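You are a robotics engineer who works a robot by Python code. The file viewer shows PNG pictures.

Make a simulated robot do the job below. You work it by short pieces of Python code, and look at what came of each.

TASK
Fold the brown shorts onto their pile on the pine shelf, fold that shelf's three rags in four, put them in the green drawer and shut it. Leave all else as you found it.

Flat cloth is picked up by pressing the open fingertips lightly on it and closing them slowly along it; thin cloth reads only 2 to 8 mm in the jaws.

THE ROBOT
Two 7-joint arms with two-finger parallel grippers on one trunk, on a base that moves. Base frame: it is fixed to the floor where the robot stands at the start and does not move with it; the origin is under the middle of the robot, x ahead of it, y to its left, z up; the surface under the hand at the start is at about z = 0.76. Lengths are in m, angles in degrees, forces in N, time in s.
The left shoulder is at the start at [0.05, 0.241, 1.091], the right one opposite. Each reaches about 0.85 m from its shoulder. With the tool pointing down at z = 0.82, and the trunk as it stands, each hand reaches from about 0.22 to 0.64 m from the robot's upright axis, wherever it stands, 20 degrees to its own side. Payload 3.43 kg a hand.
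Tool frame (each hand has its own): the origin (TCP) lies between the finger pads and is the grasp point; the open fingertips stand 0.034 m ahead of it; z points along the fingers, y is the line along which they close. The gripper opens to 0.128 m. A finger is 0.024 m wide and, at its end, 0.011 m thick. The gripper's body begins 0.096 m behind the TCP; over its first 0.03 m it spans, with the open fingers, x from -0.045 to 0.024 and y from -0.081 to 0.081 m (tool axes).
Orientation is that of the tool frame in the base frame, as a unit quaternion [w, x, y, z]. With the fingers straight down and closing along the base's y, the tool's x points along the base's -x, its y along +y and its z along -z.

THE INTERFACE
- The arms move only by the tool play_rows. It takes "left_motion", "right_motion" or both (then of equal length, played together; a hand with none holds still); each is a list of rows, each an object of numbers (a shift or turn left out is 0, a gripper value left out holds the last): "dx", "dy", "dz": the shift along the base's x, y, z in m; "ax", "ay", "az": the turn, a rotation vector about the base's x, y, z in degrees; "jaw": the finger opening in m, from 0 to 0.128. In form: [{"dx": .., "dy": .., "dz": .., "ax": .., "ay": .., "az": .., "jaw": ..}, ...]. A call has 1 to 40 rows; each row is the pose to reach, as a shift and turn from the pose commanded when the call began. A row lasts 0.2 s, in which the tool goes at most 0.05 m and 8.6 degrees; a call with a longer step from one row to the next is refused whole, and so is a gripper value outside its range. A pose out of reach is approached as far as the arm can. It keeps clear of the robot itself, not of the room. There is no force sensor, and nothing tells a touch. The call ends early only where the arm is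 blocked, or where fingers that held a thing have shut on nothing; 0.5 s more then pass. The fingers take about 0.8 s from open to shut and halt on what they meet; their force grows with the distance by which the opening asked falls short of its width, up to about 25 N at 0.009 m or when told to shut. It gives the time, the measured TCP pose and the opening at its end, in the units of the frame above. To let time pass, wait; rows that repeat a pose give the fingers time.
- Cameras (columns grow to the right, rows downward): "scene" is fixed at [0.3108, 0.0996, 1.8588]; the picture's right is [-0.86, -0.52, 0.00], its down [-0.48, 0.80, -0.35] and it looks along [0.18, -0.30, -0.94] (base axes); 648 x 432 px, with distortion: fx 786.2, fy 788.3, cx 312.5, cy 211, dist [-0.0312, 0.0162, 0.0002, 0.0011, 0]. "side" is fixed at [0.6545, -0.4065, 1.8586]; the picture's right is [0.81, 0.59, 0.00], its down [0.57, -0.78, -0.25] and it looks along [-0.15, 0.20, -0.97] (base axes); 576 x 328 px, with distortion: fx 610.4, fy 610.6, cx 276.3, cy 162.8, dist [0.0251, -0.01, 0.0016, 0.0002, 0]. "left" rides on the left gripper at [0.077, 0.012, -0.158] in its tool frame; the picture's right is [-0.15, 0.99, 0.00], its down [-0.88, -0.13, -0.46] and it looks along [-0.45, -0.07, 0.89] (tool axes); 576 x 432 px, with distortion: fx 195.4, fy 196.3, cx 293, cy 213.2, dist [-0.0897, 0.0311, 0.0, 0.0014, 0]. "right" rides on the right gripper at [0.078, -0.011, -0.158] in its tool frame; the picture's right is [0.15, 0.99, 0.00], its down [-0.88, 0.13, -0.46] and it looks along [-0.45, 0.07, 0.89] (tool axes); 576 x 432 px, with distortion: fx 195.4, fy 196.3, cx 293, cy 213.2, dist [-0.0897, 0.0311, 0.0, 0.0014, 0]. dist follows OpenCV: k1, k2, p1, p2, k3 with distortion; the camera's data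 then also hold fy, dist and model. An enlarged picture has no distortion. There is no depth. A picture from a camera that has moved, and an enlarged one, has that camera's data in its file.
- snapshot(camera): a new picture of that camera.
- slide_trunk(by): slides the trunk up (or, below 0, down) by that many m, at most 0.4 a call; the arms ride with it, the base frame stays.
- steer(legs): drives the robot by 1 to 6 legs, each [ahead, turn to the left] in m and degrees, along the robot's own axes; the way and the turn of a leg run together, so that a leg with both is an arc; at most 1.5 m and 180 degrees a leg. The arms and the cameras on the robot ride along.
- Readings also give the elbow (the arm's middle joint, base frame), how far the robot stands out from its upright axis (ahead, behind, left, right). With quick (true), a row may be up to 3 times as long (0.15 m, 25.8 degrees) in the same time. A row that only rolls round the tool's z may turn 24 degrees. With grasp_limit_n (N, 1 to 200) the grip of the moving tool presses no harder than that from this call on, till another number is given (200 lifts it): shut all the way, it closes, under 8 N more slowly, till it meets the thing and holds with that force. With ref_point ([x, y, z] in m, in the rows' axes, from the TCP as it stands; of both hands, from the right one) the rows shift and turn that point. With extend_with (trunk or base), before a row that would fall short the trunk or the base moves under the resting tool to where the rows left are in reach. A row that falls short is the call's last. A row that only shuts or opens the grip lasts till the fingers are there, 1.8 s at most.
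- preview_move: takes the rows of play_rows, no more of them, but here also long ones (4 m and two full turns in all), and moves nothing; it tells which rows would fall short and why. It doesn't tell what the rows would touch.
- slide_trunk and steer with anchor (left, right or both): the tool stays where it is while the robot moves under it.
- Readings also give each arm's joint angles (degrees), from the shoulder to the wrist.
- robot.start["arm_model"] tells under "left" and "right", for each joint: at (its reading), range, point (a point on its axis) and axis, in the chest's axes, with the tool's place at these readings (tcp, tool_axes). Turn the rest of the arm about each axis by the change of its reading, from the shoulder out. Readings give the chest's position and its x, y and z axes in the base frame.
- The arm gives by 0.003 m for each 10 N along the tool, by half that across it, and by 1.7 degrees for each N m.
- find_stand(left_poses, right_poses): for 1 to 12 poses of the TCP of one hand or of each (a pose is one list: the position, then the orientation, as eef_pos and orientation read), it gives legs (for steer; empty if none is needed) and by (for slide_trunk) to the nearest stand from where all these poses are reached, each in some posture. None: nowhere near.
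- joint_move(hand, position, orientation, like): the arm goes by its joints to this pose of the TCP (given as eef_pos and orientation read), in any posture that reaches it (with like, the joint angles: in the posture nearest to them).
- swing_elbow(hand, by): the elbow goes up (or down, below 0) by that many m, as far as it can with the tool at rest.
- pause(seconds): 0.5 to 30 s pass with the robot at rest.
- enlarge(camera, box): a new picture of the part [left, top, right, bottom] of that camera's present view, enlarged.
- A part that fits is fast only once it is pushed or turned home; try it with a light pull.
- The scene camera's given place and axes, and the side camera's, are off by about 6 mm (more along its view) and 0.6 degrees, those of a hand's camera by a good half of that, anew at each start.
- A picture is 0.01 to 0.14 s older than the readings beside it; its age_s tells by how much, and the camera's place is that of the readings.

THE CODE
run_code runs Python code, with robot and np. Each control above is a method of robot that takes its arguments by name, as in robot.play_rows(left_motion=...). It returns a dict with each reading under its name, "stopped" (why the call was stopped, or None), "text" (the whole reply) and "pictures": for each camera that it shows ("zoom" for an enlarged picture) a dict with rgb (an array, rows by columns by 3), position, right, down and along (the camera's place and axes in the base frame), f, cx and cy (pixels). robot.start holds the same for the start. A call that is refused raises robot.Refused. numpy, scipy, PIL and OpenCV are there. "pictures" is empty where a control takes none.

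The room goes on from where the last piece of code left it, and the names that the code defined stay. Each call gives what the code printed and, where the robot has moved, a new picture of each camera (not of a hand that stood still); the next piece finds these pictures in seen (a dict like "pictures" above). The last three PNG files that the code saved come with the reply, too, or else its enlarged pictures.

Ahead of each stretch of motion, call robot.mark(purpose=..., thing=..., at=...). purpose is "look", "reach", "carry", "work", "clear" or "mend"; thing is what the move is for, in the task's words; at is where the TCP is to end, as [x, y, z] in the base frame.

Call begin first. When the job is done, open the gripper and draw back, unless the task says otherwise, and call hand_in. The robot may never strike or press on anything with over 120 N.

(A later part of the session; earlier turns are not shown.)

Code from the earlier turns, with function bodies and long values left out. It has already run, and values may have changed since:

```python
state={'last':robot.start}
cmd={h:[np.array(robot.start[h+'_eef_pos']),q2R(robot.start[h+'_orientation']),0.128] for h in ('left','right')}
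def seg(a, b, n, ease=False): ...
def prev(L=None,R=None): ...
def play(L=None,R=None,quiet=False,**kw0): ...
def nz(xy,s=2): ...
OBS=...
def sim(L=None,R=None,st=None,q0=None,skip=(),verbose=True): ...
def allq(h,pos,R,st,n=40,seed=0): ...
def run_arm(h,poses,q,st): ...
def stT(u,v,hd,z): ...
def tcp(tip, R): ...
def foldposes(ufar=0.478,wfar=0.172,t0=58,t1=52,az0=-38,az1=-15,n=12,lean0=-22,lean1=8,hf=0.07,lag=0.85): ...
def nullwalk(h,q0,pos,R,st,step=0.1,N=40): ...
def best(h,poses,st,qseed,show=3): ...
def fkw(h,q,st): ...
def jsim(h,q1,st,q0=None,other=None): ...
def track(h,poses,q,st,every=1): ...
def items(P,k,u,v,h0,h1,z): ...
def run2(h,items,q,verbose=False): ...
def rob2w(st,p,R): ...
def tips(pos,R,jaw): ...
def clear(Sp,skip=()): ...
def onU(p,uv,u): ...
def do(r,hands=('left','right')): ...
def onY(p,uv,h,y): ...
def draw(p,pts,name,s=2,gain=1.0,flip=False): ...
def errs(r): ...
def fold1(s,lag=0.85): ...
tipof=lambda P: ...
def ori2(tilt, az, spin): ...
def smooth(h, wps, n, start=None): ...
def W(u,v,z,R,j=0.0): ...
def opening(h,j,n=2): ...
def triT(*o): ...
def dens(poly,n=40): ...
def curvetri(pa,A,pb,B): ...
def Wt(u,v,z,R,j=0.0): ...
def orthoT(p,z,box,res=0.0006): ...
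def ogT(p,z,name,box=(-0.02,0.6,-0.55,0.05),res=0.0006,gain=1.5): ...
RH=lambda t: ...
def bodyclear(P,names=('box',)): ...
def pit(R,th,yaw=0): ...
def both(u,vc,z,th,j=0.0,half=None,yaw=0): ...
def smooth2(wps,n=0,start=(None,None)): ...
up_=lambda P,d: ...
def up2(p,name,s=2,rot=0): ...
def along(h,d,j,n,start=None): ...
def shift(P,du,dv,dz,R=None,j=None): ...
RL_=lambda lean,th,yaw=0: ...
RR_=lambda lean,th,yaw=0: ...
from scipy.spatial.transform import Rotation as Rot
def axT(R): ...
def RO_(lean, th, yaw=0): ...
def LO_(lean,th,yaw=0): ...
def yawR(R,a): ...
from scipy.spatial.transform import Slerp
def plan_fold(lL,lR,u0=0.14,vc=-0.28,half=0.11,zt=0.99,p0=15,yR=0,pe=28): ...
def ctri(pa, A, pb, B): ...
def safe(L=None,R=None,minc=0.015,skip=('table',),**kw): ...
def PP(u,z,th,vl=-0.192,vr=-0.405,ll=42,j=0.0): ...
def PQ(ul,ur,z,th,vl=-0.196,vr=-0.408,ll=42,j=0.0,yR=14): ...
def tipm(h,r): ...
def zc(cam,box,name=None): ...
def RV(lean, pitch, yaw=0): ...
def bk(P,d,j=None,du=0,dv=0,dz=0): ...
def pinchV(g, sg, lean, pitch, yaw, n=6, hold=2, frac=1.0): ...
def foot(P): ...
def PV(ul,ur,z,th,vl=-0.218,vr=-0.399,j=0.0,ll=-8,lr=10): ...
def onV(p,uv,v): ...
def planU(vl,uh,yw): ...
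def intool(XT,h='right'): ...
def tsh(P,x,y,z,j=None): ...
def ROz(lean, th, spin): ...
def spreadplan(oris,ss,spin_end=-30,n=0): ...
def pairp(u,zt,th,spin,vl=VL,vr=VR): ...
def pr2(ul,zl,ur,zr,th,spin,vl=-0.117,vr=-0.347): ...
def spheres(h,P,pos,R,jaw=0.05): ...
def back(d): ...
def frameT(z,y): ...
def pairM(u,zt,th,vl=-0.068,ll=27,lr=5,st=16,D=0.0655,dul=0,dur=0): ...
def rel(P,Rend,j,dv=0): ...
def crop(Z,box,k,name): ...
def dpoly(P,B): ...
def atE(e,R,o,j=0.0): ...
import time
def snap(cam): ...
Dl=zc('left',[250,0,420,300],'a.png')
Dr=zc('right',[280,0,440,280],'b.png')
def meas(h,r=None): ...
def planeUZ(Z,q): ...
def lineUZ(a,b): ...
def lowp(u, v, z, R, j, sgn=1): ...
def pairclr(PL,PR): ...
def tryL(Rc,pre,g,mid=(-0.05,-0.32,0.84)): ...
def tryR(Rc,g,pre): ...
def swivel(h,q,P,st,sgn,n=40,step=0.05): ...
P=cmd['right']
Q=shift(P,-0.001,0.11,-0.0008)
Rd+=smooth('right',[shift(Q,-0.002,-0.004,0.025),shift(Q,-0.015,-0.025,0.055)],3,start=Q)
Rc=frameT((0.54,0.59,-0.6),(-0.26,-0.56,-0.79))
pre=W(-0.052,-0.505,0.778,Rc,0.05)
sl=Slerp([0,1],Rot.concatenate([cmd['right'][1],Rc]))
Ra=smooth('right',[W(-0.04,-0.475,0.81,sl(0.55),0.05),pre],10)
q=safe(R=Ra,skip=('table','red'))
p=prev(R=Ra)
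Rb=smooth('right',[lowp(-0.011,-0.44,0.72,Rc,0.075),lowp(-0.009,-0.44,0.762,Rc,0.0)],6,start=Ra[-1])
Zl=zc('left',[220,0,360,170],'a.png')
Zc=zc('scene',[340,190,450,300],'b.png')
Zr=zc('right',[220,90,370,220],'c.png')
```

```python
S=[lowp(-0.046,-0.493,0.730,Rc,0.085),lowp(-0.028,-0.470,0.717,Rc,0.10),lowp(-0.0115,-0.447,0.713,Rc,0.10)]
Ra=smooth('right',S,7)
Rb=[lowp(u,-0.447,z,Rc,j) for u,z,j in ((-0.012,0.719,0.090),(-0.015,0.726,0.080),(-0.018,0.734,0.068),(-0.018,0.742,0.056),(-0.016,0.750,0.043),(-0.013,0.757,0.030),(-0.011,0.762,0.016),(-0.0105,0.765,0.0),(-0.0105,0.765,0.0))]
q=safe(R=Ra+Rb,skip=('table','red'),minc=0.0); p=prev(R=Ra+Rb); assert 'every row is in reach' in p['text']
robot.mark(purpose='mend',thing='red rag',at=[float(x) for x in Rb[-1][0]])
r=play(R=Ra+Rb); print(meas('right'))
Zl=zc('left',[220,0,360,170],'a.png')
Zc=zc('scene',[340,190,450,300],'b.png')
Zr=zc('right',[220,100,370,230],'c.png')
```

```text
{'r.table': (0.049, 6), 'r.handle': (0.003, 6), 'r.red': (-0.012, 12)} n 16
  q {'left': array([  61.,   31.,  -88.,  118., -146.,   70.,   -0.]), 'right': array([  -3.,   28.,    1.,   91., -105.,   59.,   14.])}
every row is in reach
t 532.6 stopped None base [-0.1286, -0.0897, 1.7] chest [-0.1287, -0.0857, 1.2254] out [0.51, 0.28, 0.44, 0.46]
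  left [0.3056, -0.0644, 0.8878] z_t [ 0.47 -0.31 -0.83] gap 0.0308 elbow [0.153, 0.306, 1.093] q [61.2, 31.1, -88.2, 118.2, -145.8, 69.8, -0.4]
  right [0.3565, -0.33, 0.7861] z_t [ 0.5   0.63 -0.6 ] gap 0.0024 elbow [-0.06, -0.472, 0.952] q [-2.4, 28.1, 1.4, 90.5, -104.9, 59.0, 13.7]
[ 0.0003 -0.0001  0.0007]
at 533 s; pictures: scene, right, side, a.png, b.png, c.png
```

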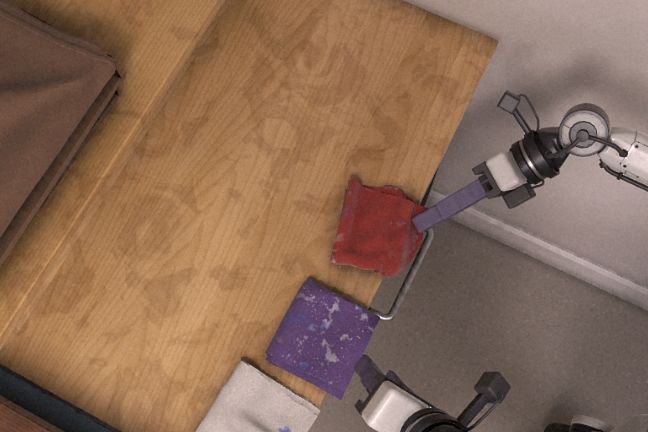

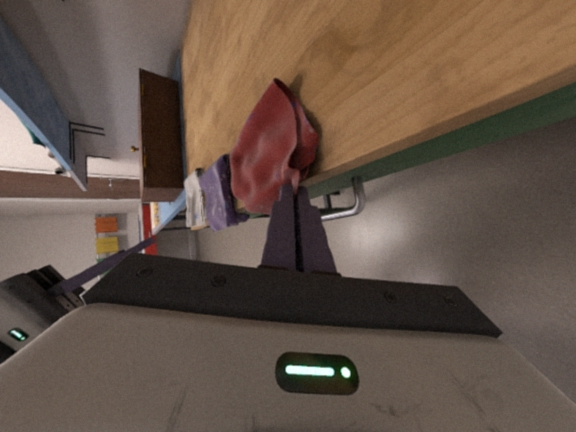

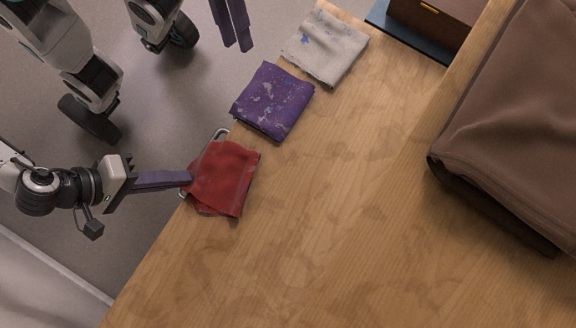

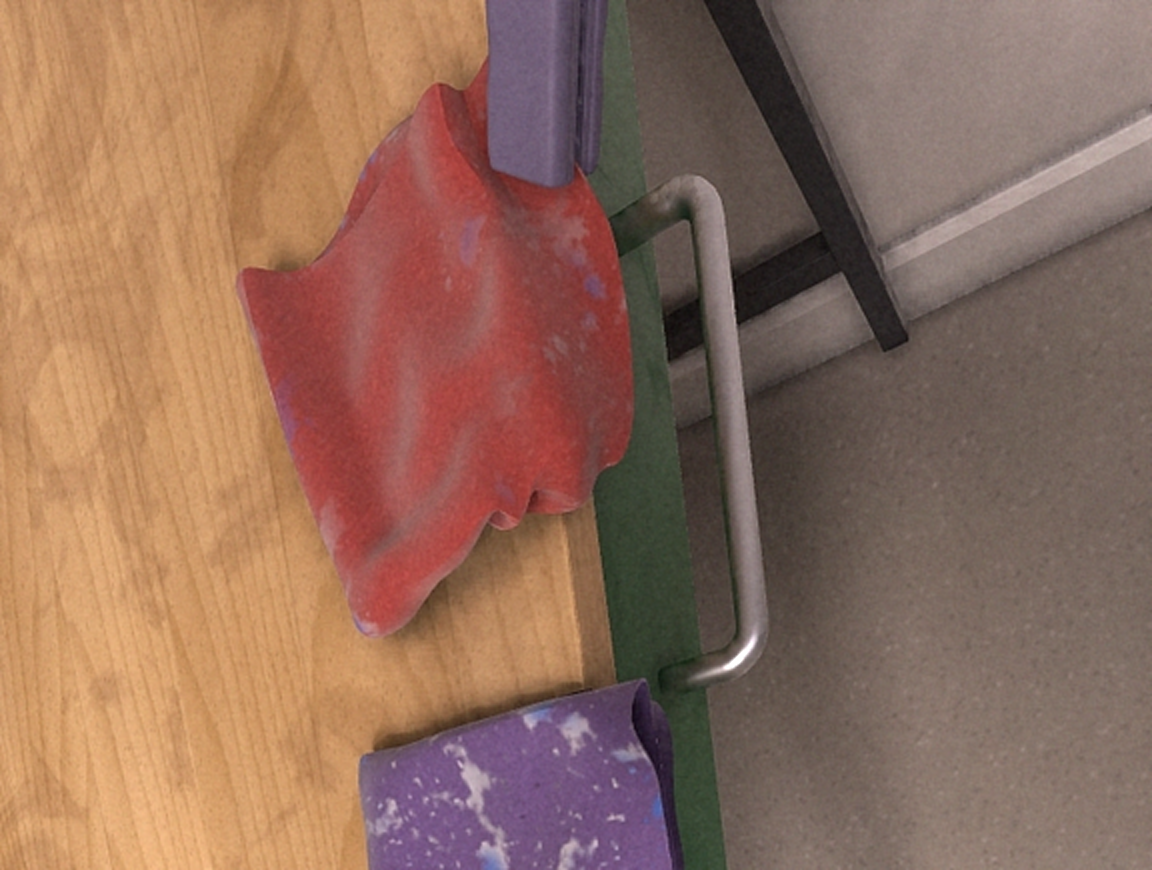

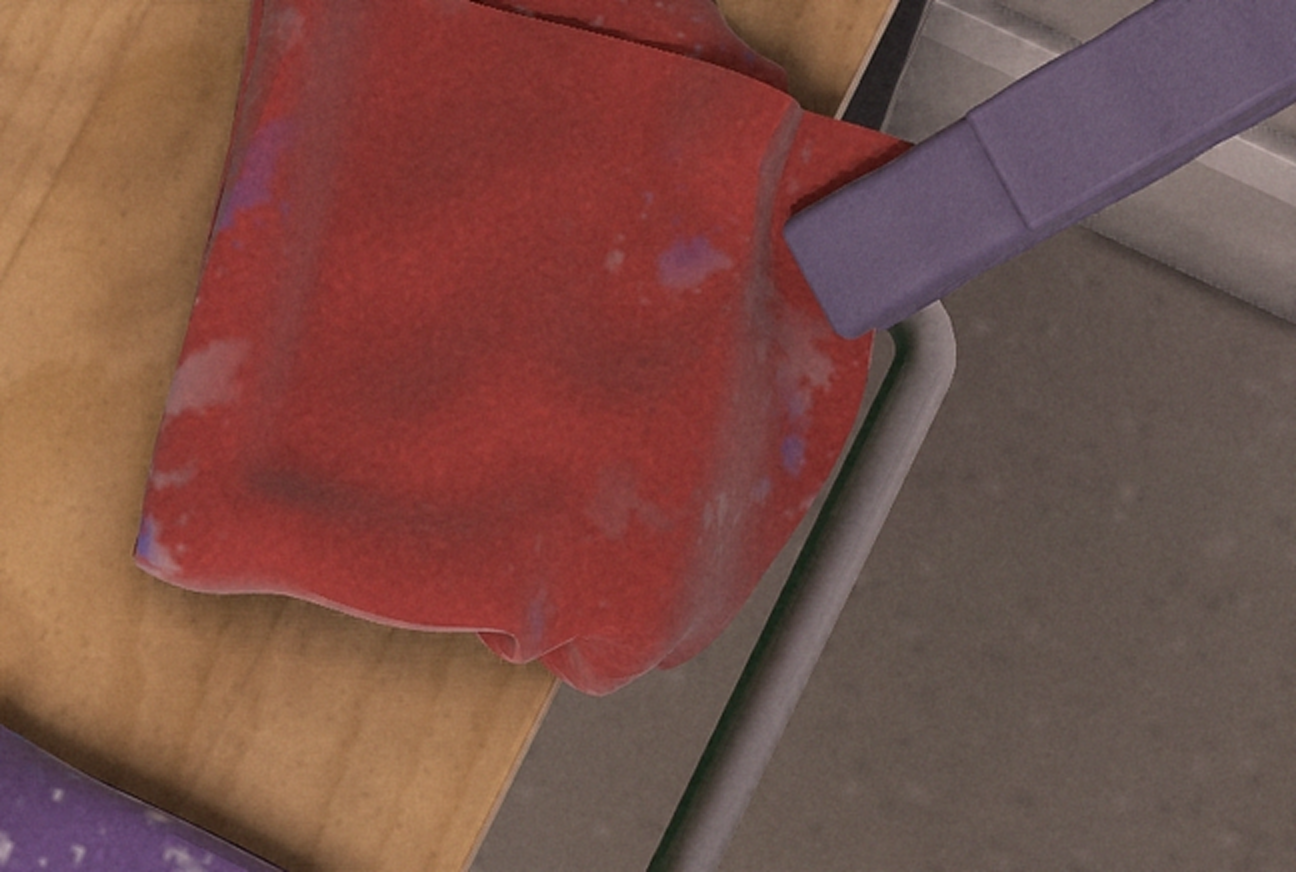

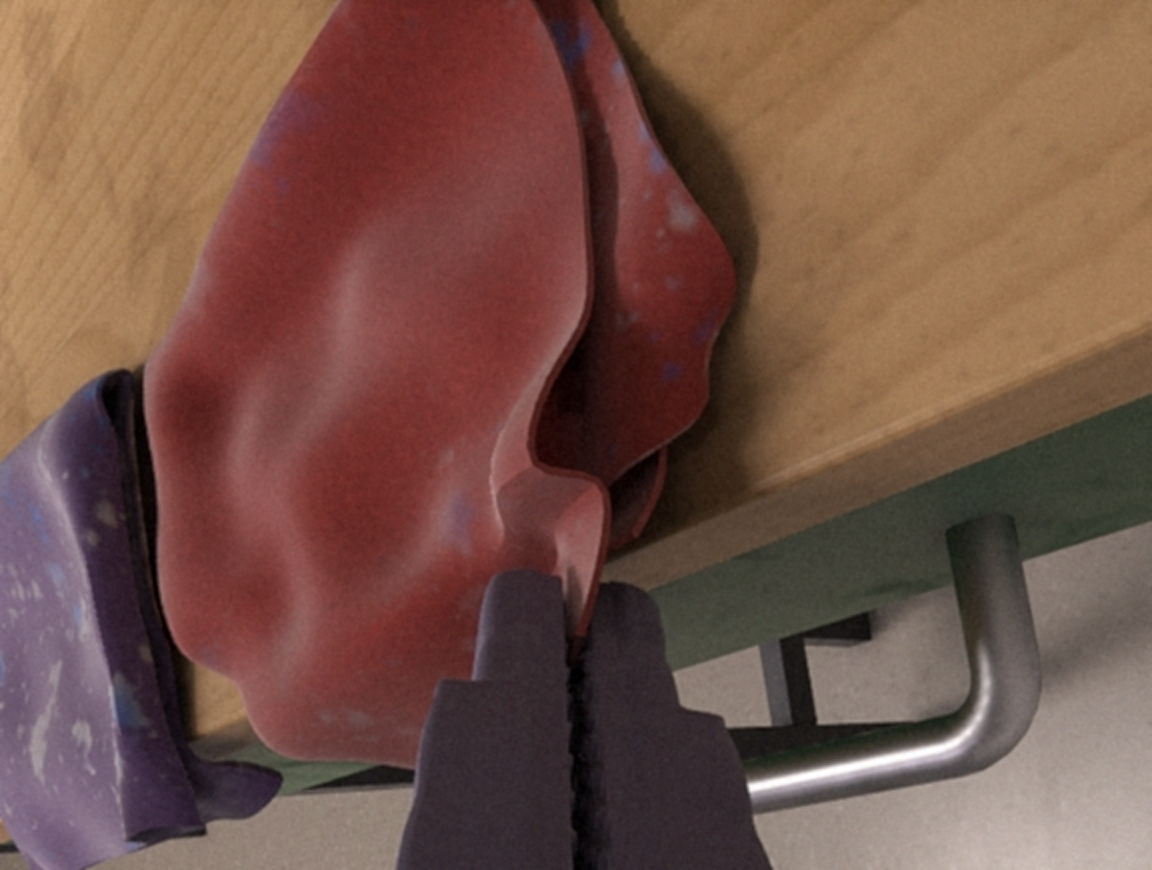

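```python
Rh=RR_(2,14); sl=Slerp([0,1],Rot.concatenate([Rc,Rh])); print(np.degrees((Rh*Rc.inv()).magnitude()),axT(sl(0.5)))
Ra=smooth('right',[W(0.005,-0.44,0.83,sl(0.12)),W(0.04,-0.43,0.95,sl(0.42)),W(0.06,-0.42,1.06,sl(0.78)),W(0.06,-0.41,1.125,Rh)],22)
La=smooth('left',[W(0.0,-0.20,0.98,RL_(38,20),0.05),W(0.055,-0.24,1.12,RL_(52,12),0.06)],len(Ra))
q=sim(L=La,R=Ra,skip=('red',)); p=prev(L=La,R=Ra)
```

```text
130.27355184999342 [[ 0.79  0.44  0.43]
 [ 0.57 -0.78 -0.26]
 [ 0.22  0.45 -0.86]]
{'r.lim': (2.119, 17)} n 22
  q {'left': array([ 79.,  33., -64.,  89., -76.,  62., -43.]), 'right': array([  87.,   31.,  -54.,   85., -107.,  113.,  -47.])}
every row is in reach
at 533 s; pictures: scene, side
```

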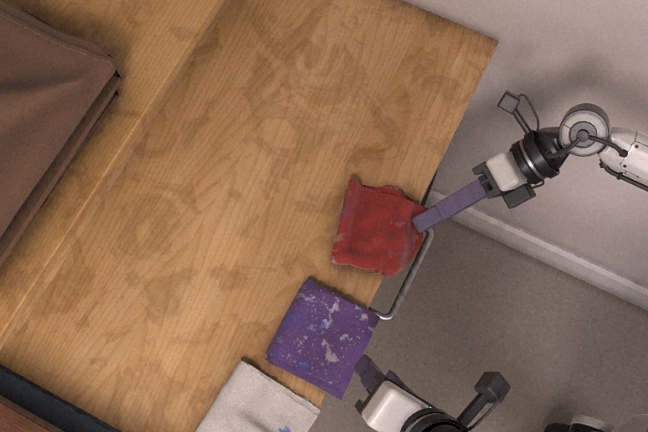

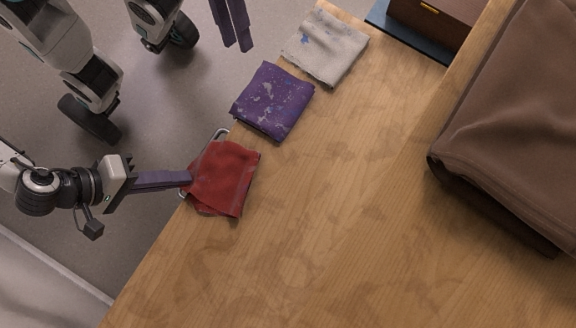

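```python
robot.mark(purpose='mend',thing='red rag',at=[float(x) for x in Ra[-1][0]])
r=play(L=La,R=Ra); time.sleep(2.8)
Zl=zc('left',[170,40,400,260],'a.png')
Zs=zc('side',[130,70,330,270],'b.png')
Zr=zc('right',[190,70,400,260],'c.png')
```

```text
t 537.7 stopped None base [-0.1286, -0.0897, 1.7] chest [-0.1284, -0.0858, 1.2263] out [0.6, 0.28, 0.47, 0.48]
  left [0.4176, -0.0712, 1.1402] z_t [ 0.19 -0.78 -0.6 ] gap 0.0605 elbow [0.177, 0.318, 1.185] q [79.4, 33.3, -64.2, 89.0, -76.6, 61.6, -42.8]
  right [0.4325, -0.268, 1.1578] z_t [ 0.24  0.06 -0.97] gap 0.0021 elbow [0.193, -0.4841, 1.26] q [95.7, 35.5, -68.8, 84.7, -96.5, 103.5, -45.6]
at 539 s; pictures: scene, right, left, side, a.png, b.png, c.png
```

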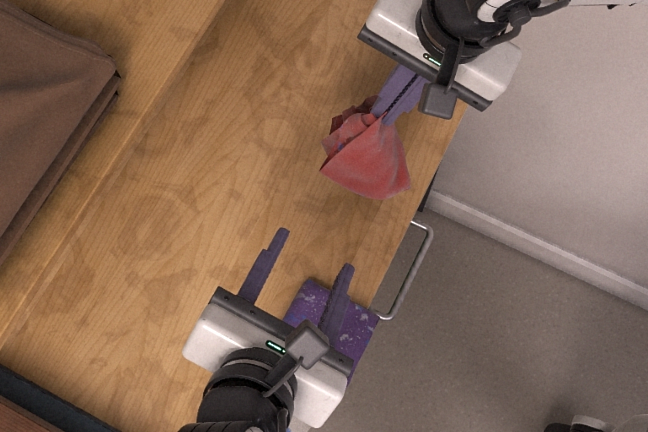

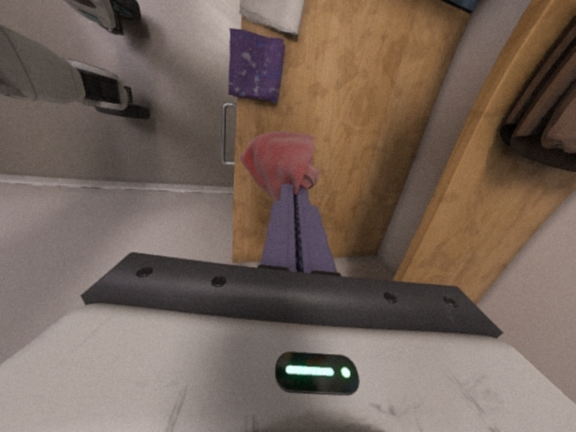

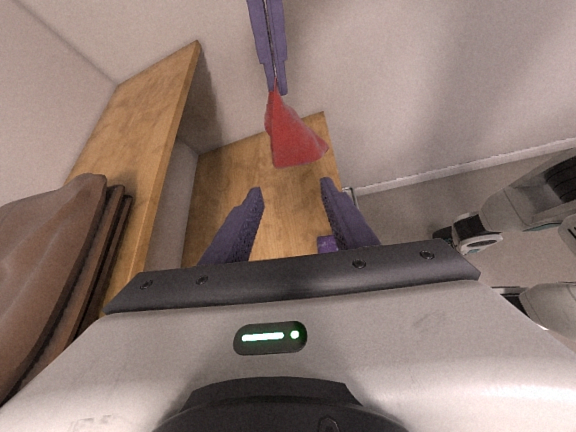

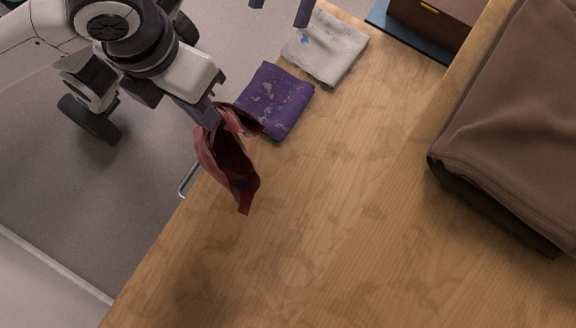

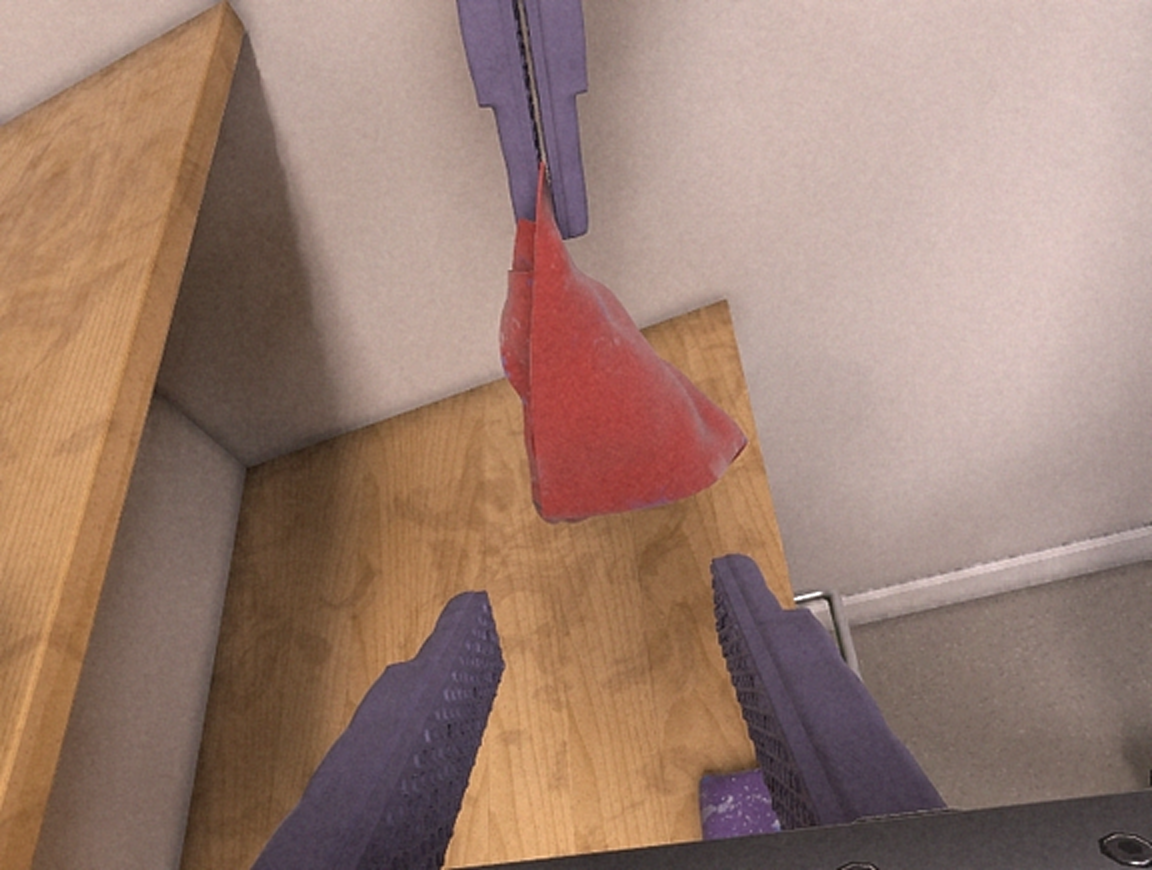

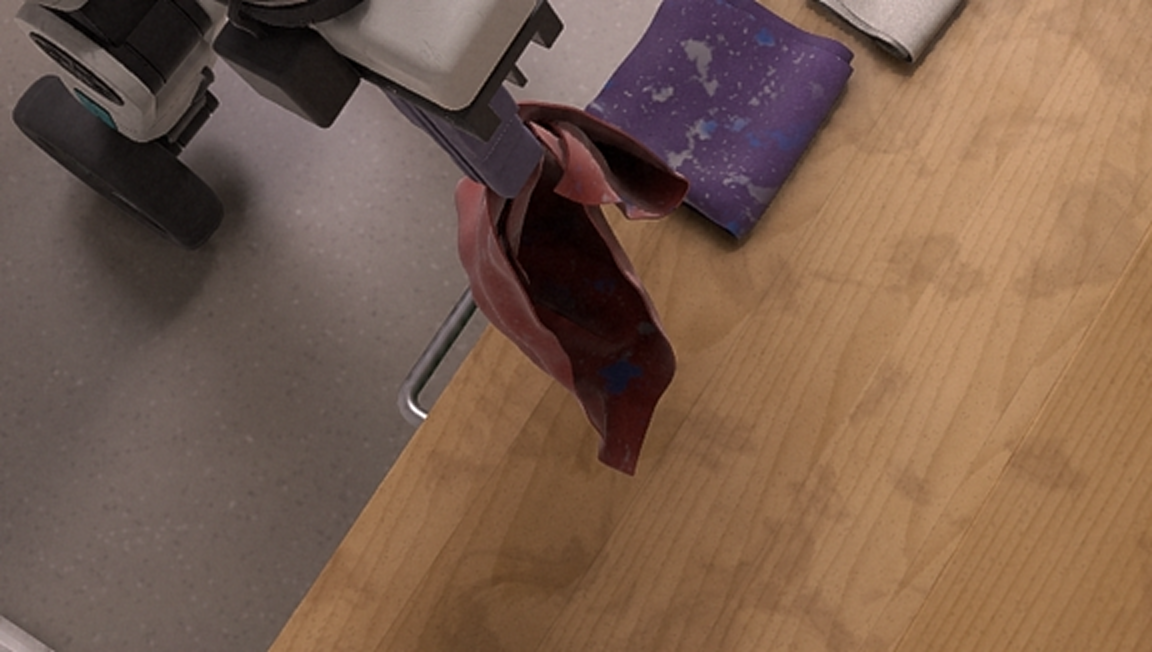

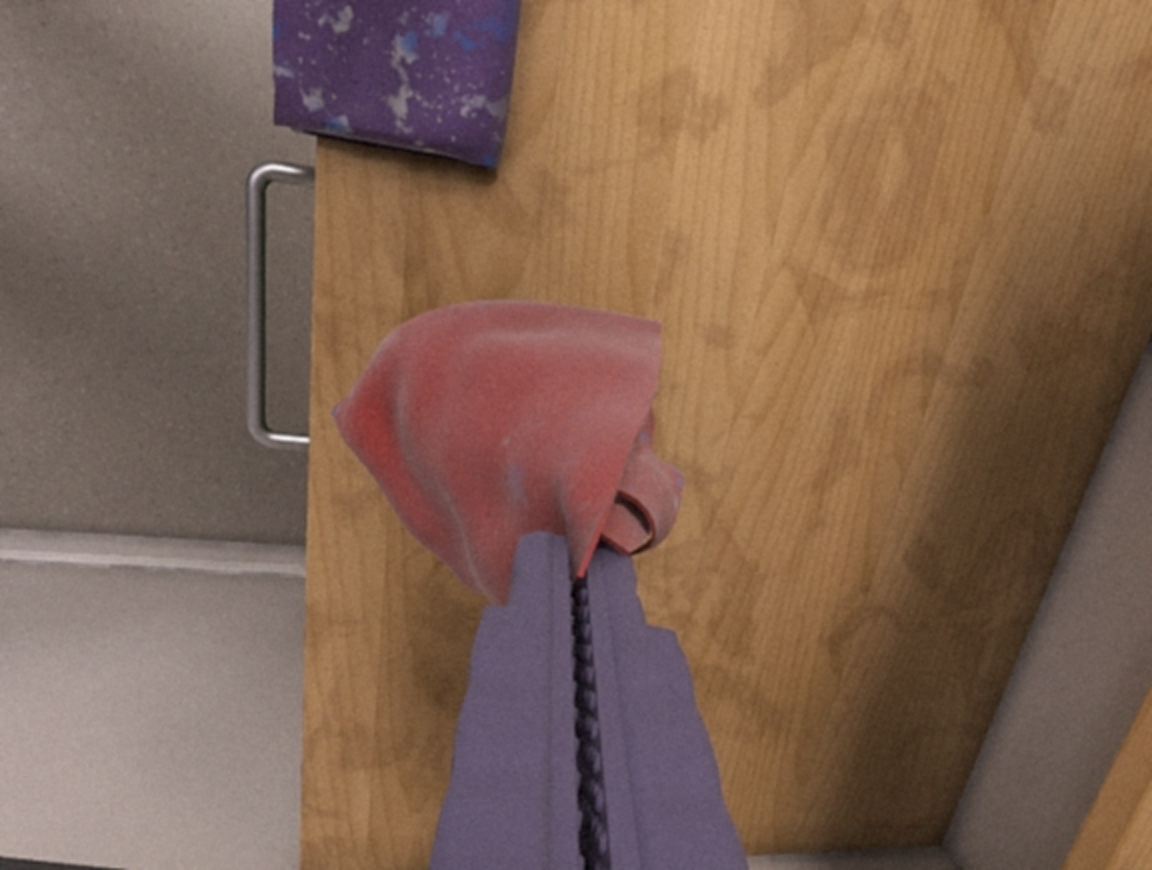

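```python
Zs=zc('side',[180,90,290,225],'a.png')
Zc=zc('scene',[305,85,425,210],'b.png')
Zl=zc('left',[245,70,345,175],'c.png')
```

```text
at 539 s; pictures: a.png, b.png, c.png
```

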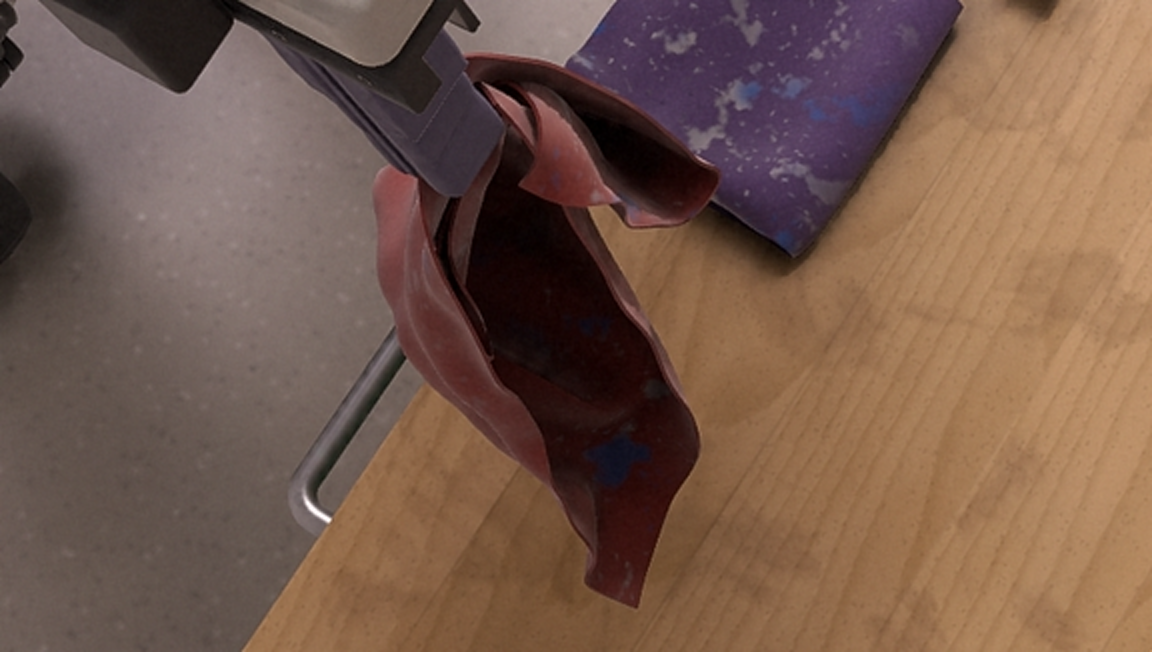

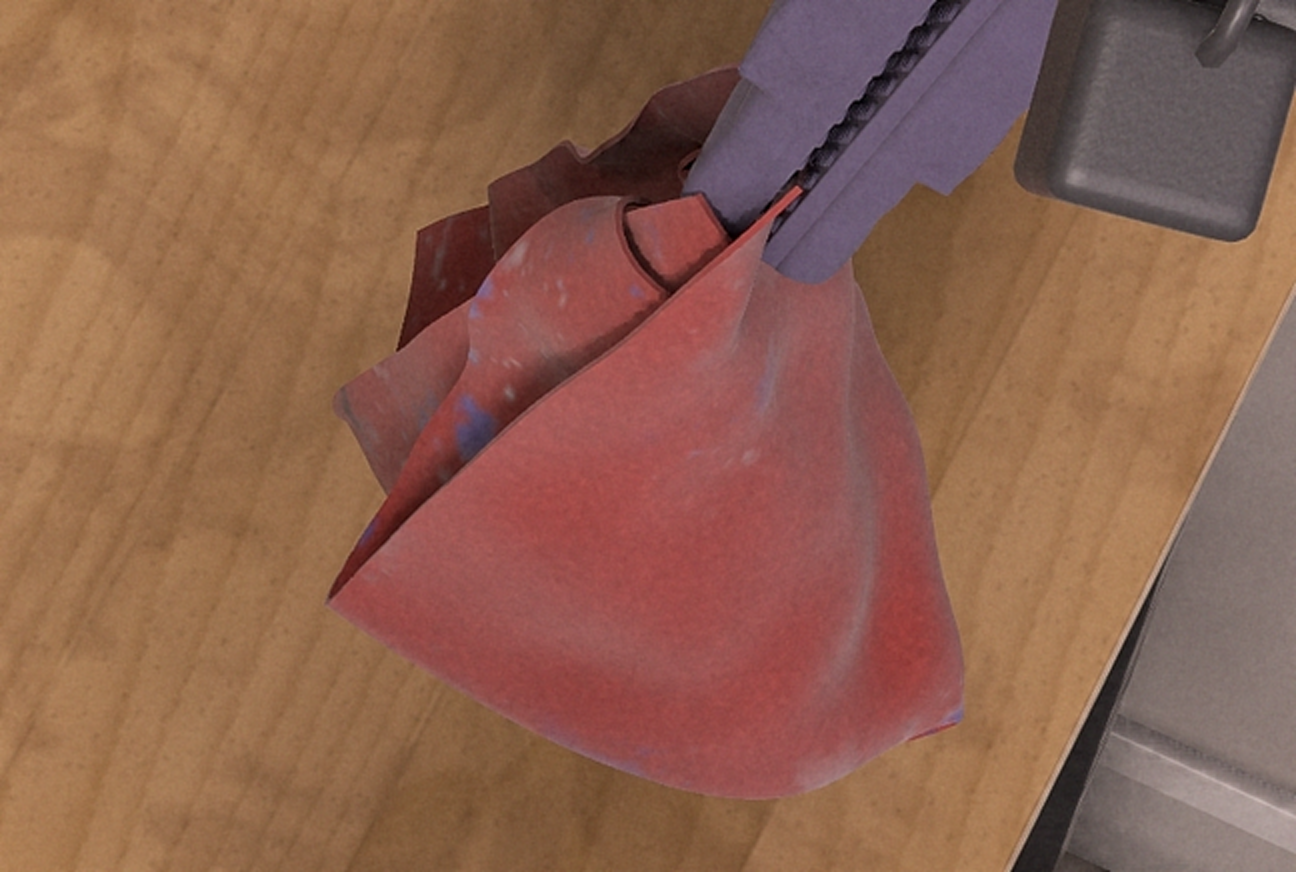

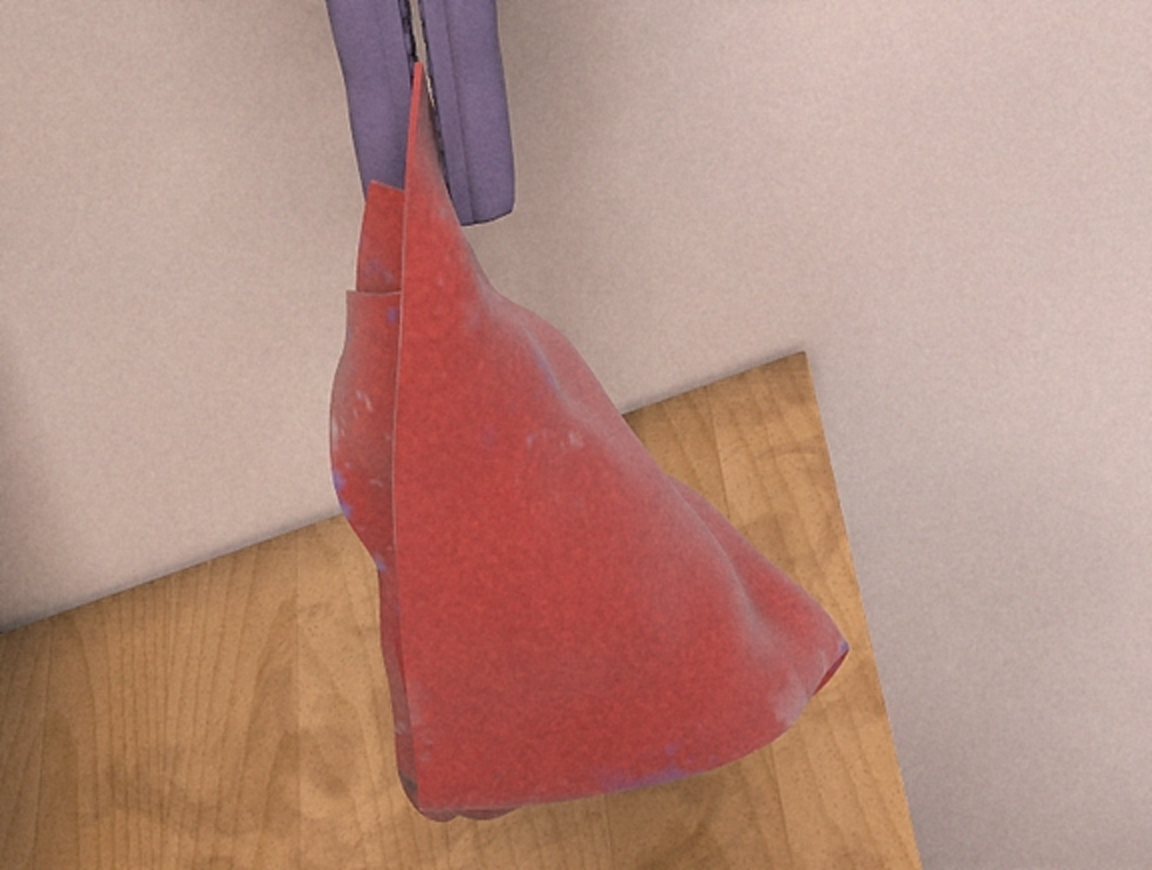

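```python
P=cmd['right']
Ra=[shift(P,0.0,0,0.03),shift(P,0.02,0,-0.10),shift(P,-0.04,0,0.02),shift(P,0.02,0,-0.10),shift(P,-0.03,0,0.01),P,P]
q=safe(R=Ra,skip=('table','red'))
robot.mark(purpose='mend',thing='red rag',at=[float(x) for x in P[0]])
r=play(R=Ra,quick=True); time.sleep(2.8)
Zl=zc('left',[170,40,400,260],'a.png')
Zs=zc('side',[130,70,330,270],'b.png')
Zc=zc('scene',[280,60,450,240],'c.png')
```

```text
{'r.lim': (7.499, 2)} n 7
  q {'left': array([ 79.,  33., -64.,  89., -77.,  62., -43.]), 'right': array([ 95.,  36., -68.,  85., -97., 104., -45.])}
t 541.1 stopped None base [-0.1285, -0.0897, 1.7] chest [-0.1278, -0.0859, 1.2246] out [0.6, 0.28, 0.47, 0.48]
  left [0.4176, -0.0712, 1.1396] z_t [ 0.19 -0.78 -0.6 ] gap 0.0605 elbow [0.177, 0.319, 1.184] q [79.5, 33.3, -64.1, 89.1, -76.5, 61.6, -42.6]
  right [0.4334, -0.2685, 1.1576] z_t [ 0.24  0.06 -0.97] gap 0.0021 elbow [0.187, -0.488, 1.277] q [100.6, 36.6, -76.0, 84.4, -91.9, 99.6, -45.4]
at 544 s; pictures: scene, side, a.png, b.png, c.png
```

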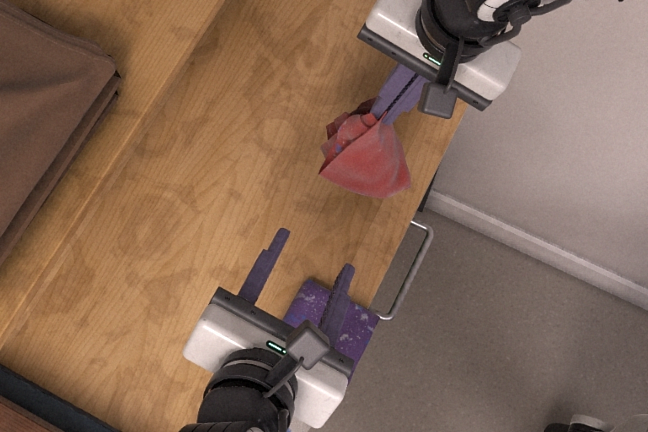

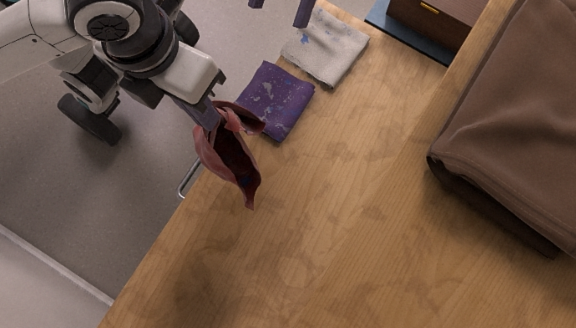

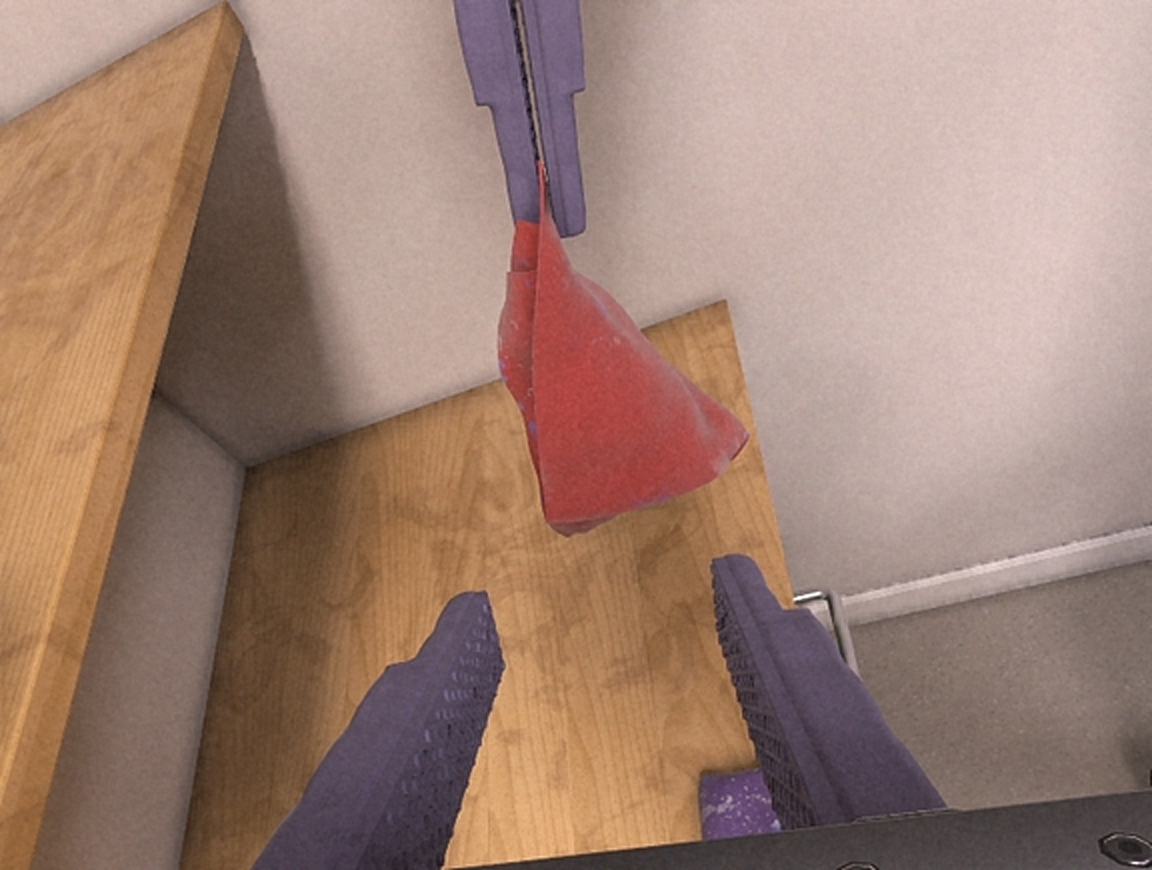

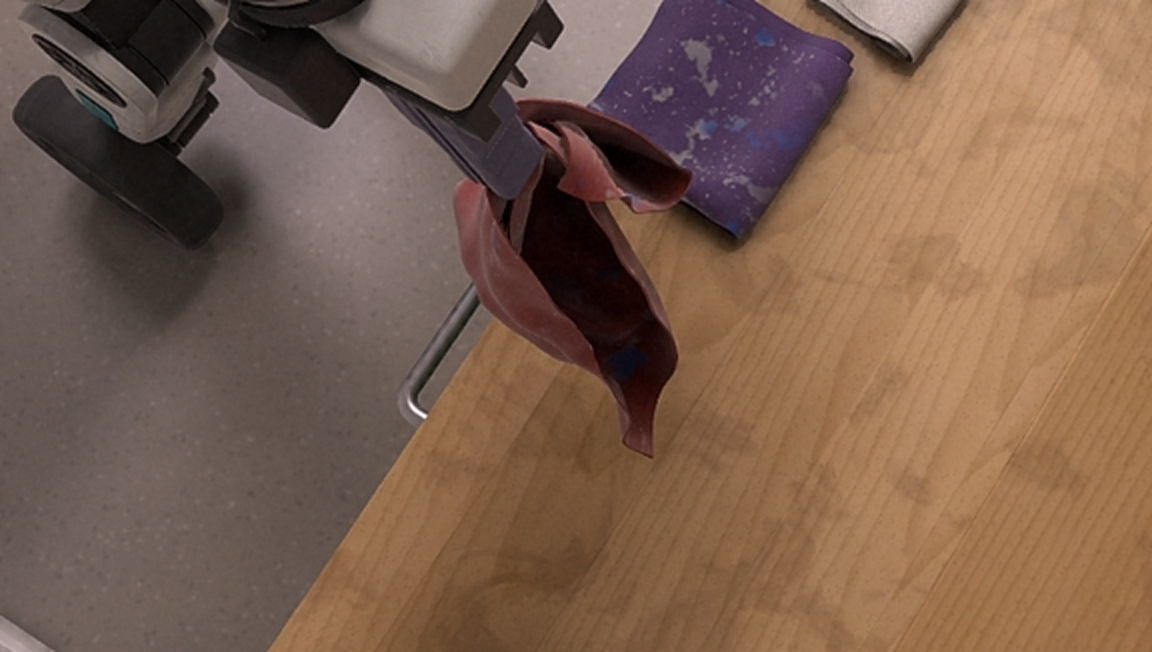

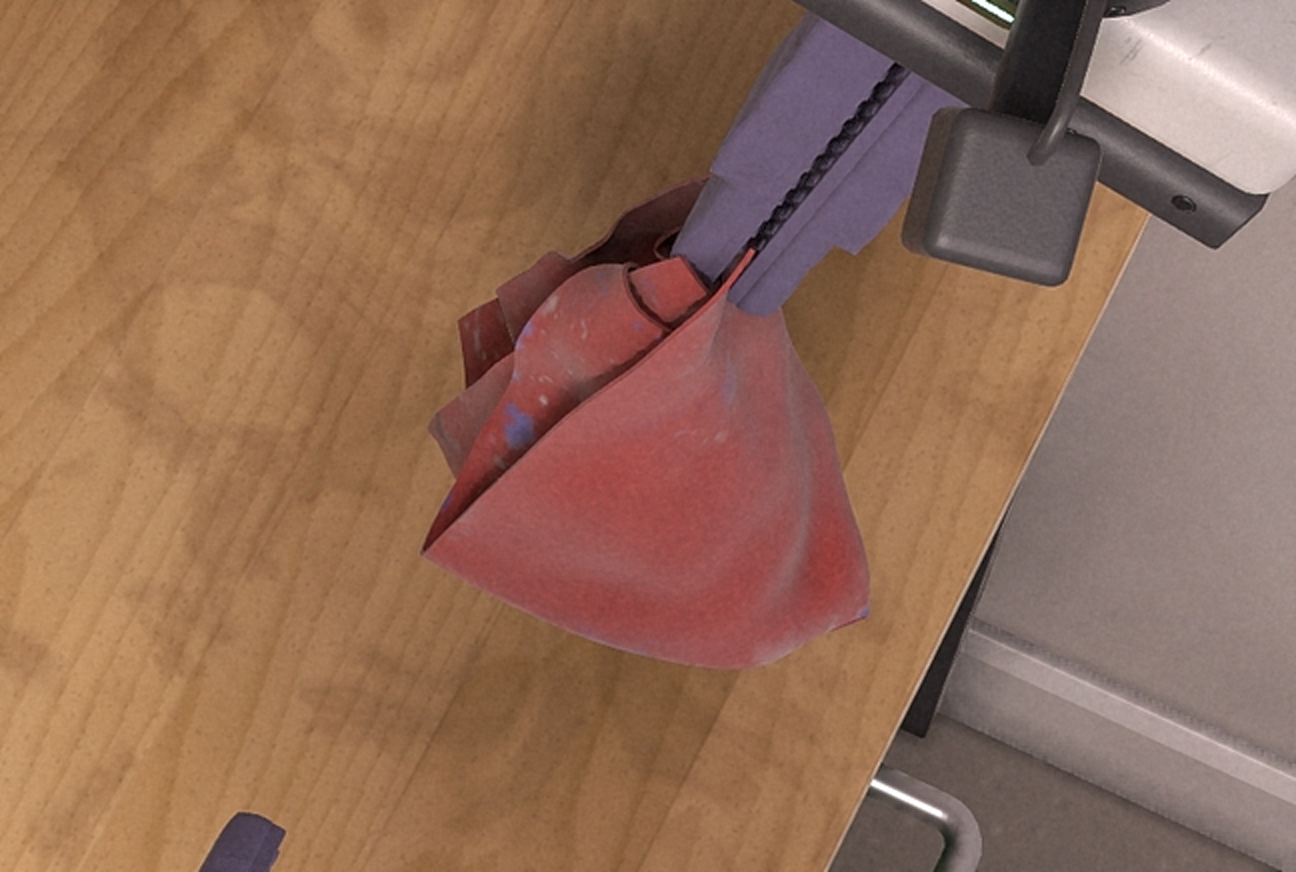

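```python
Zs=zc('side',[190,85,290,160],'a.png')
Zc=zc('scene',[310,95,410,205],'b.png')
Zr=zc('right',[270,125,340,205],'c.png')
Zl=zc('left',[245,70,345,175])
```

```text
at 544 s; pictures: b.png, c.png, tmp.png
```

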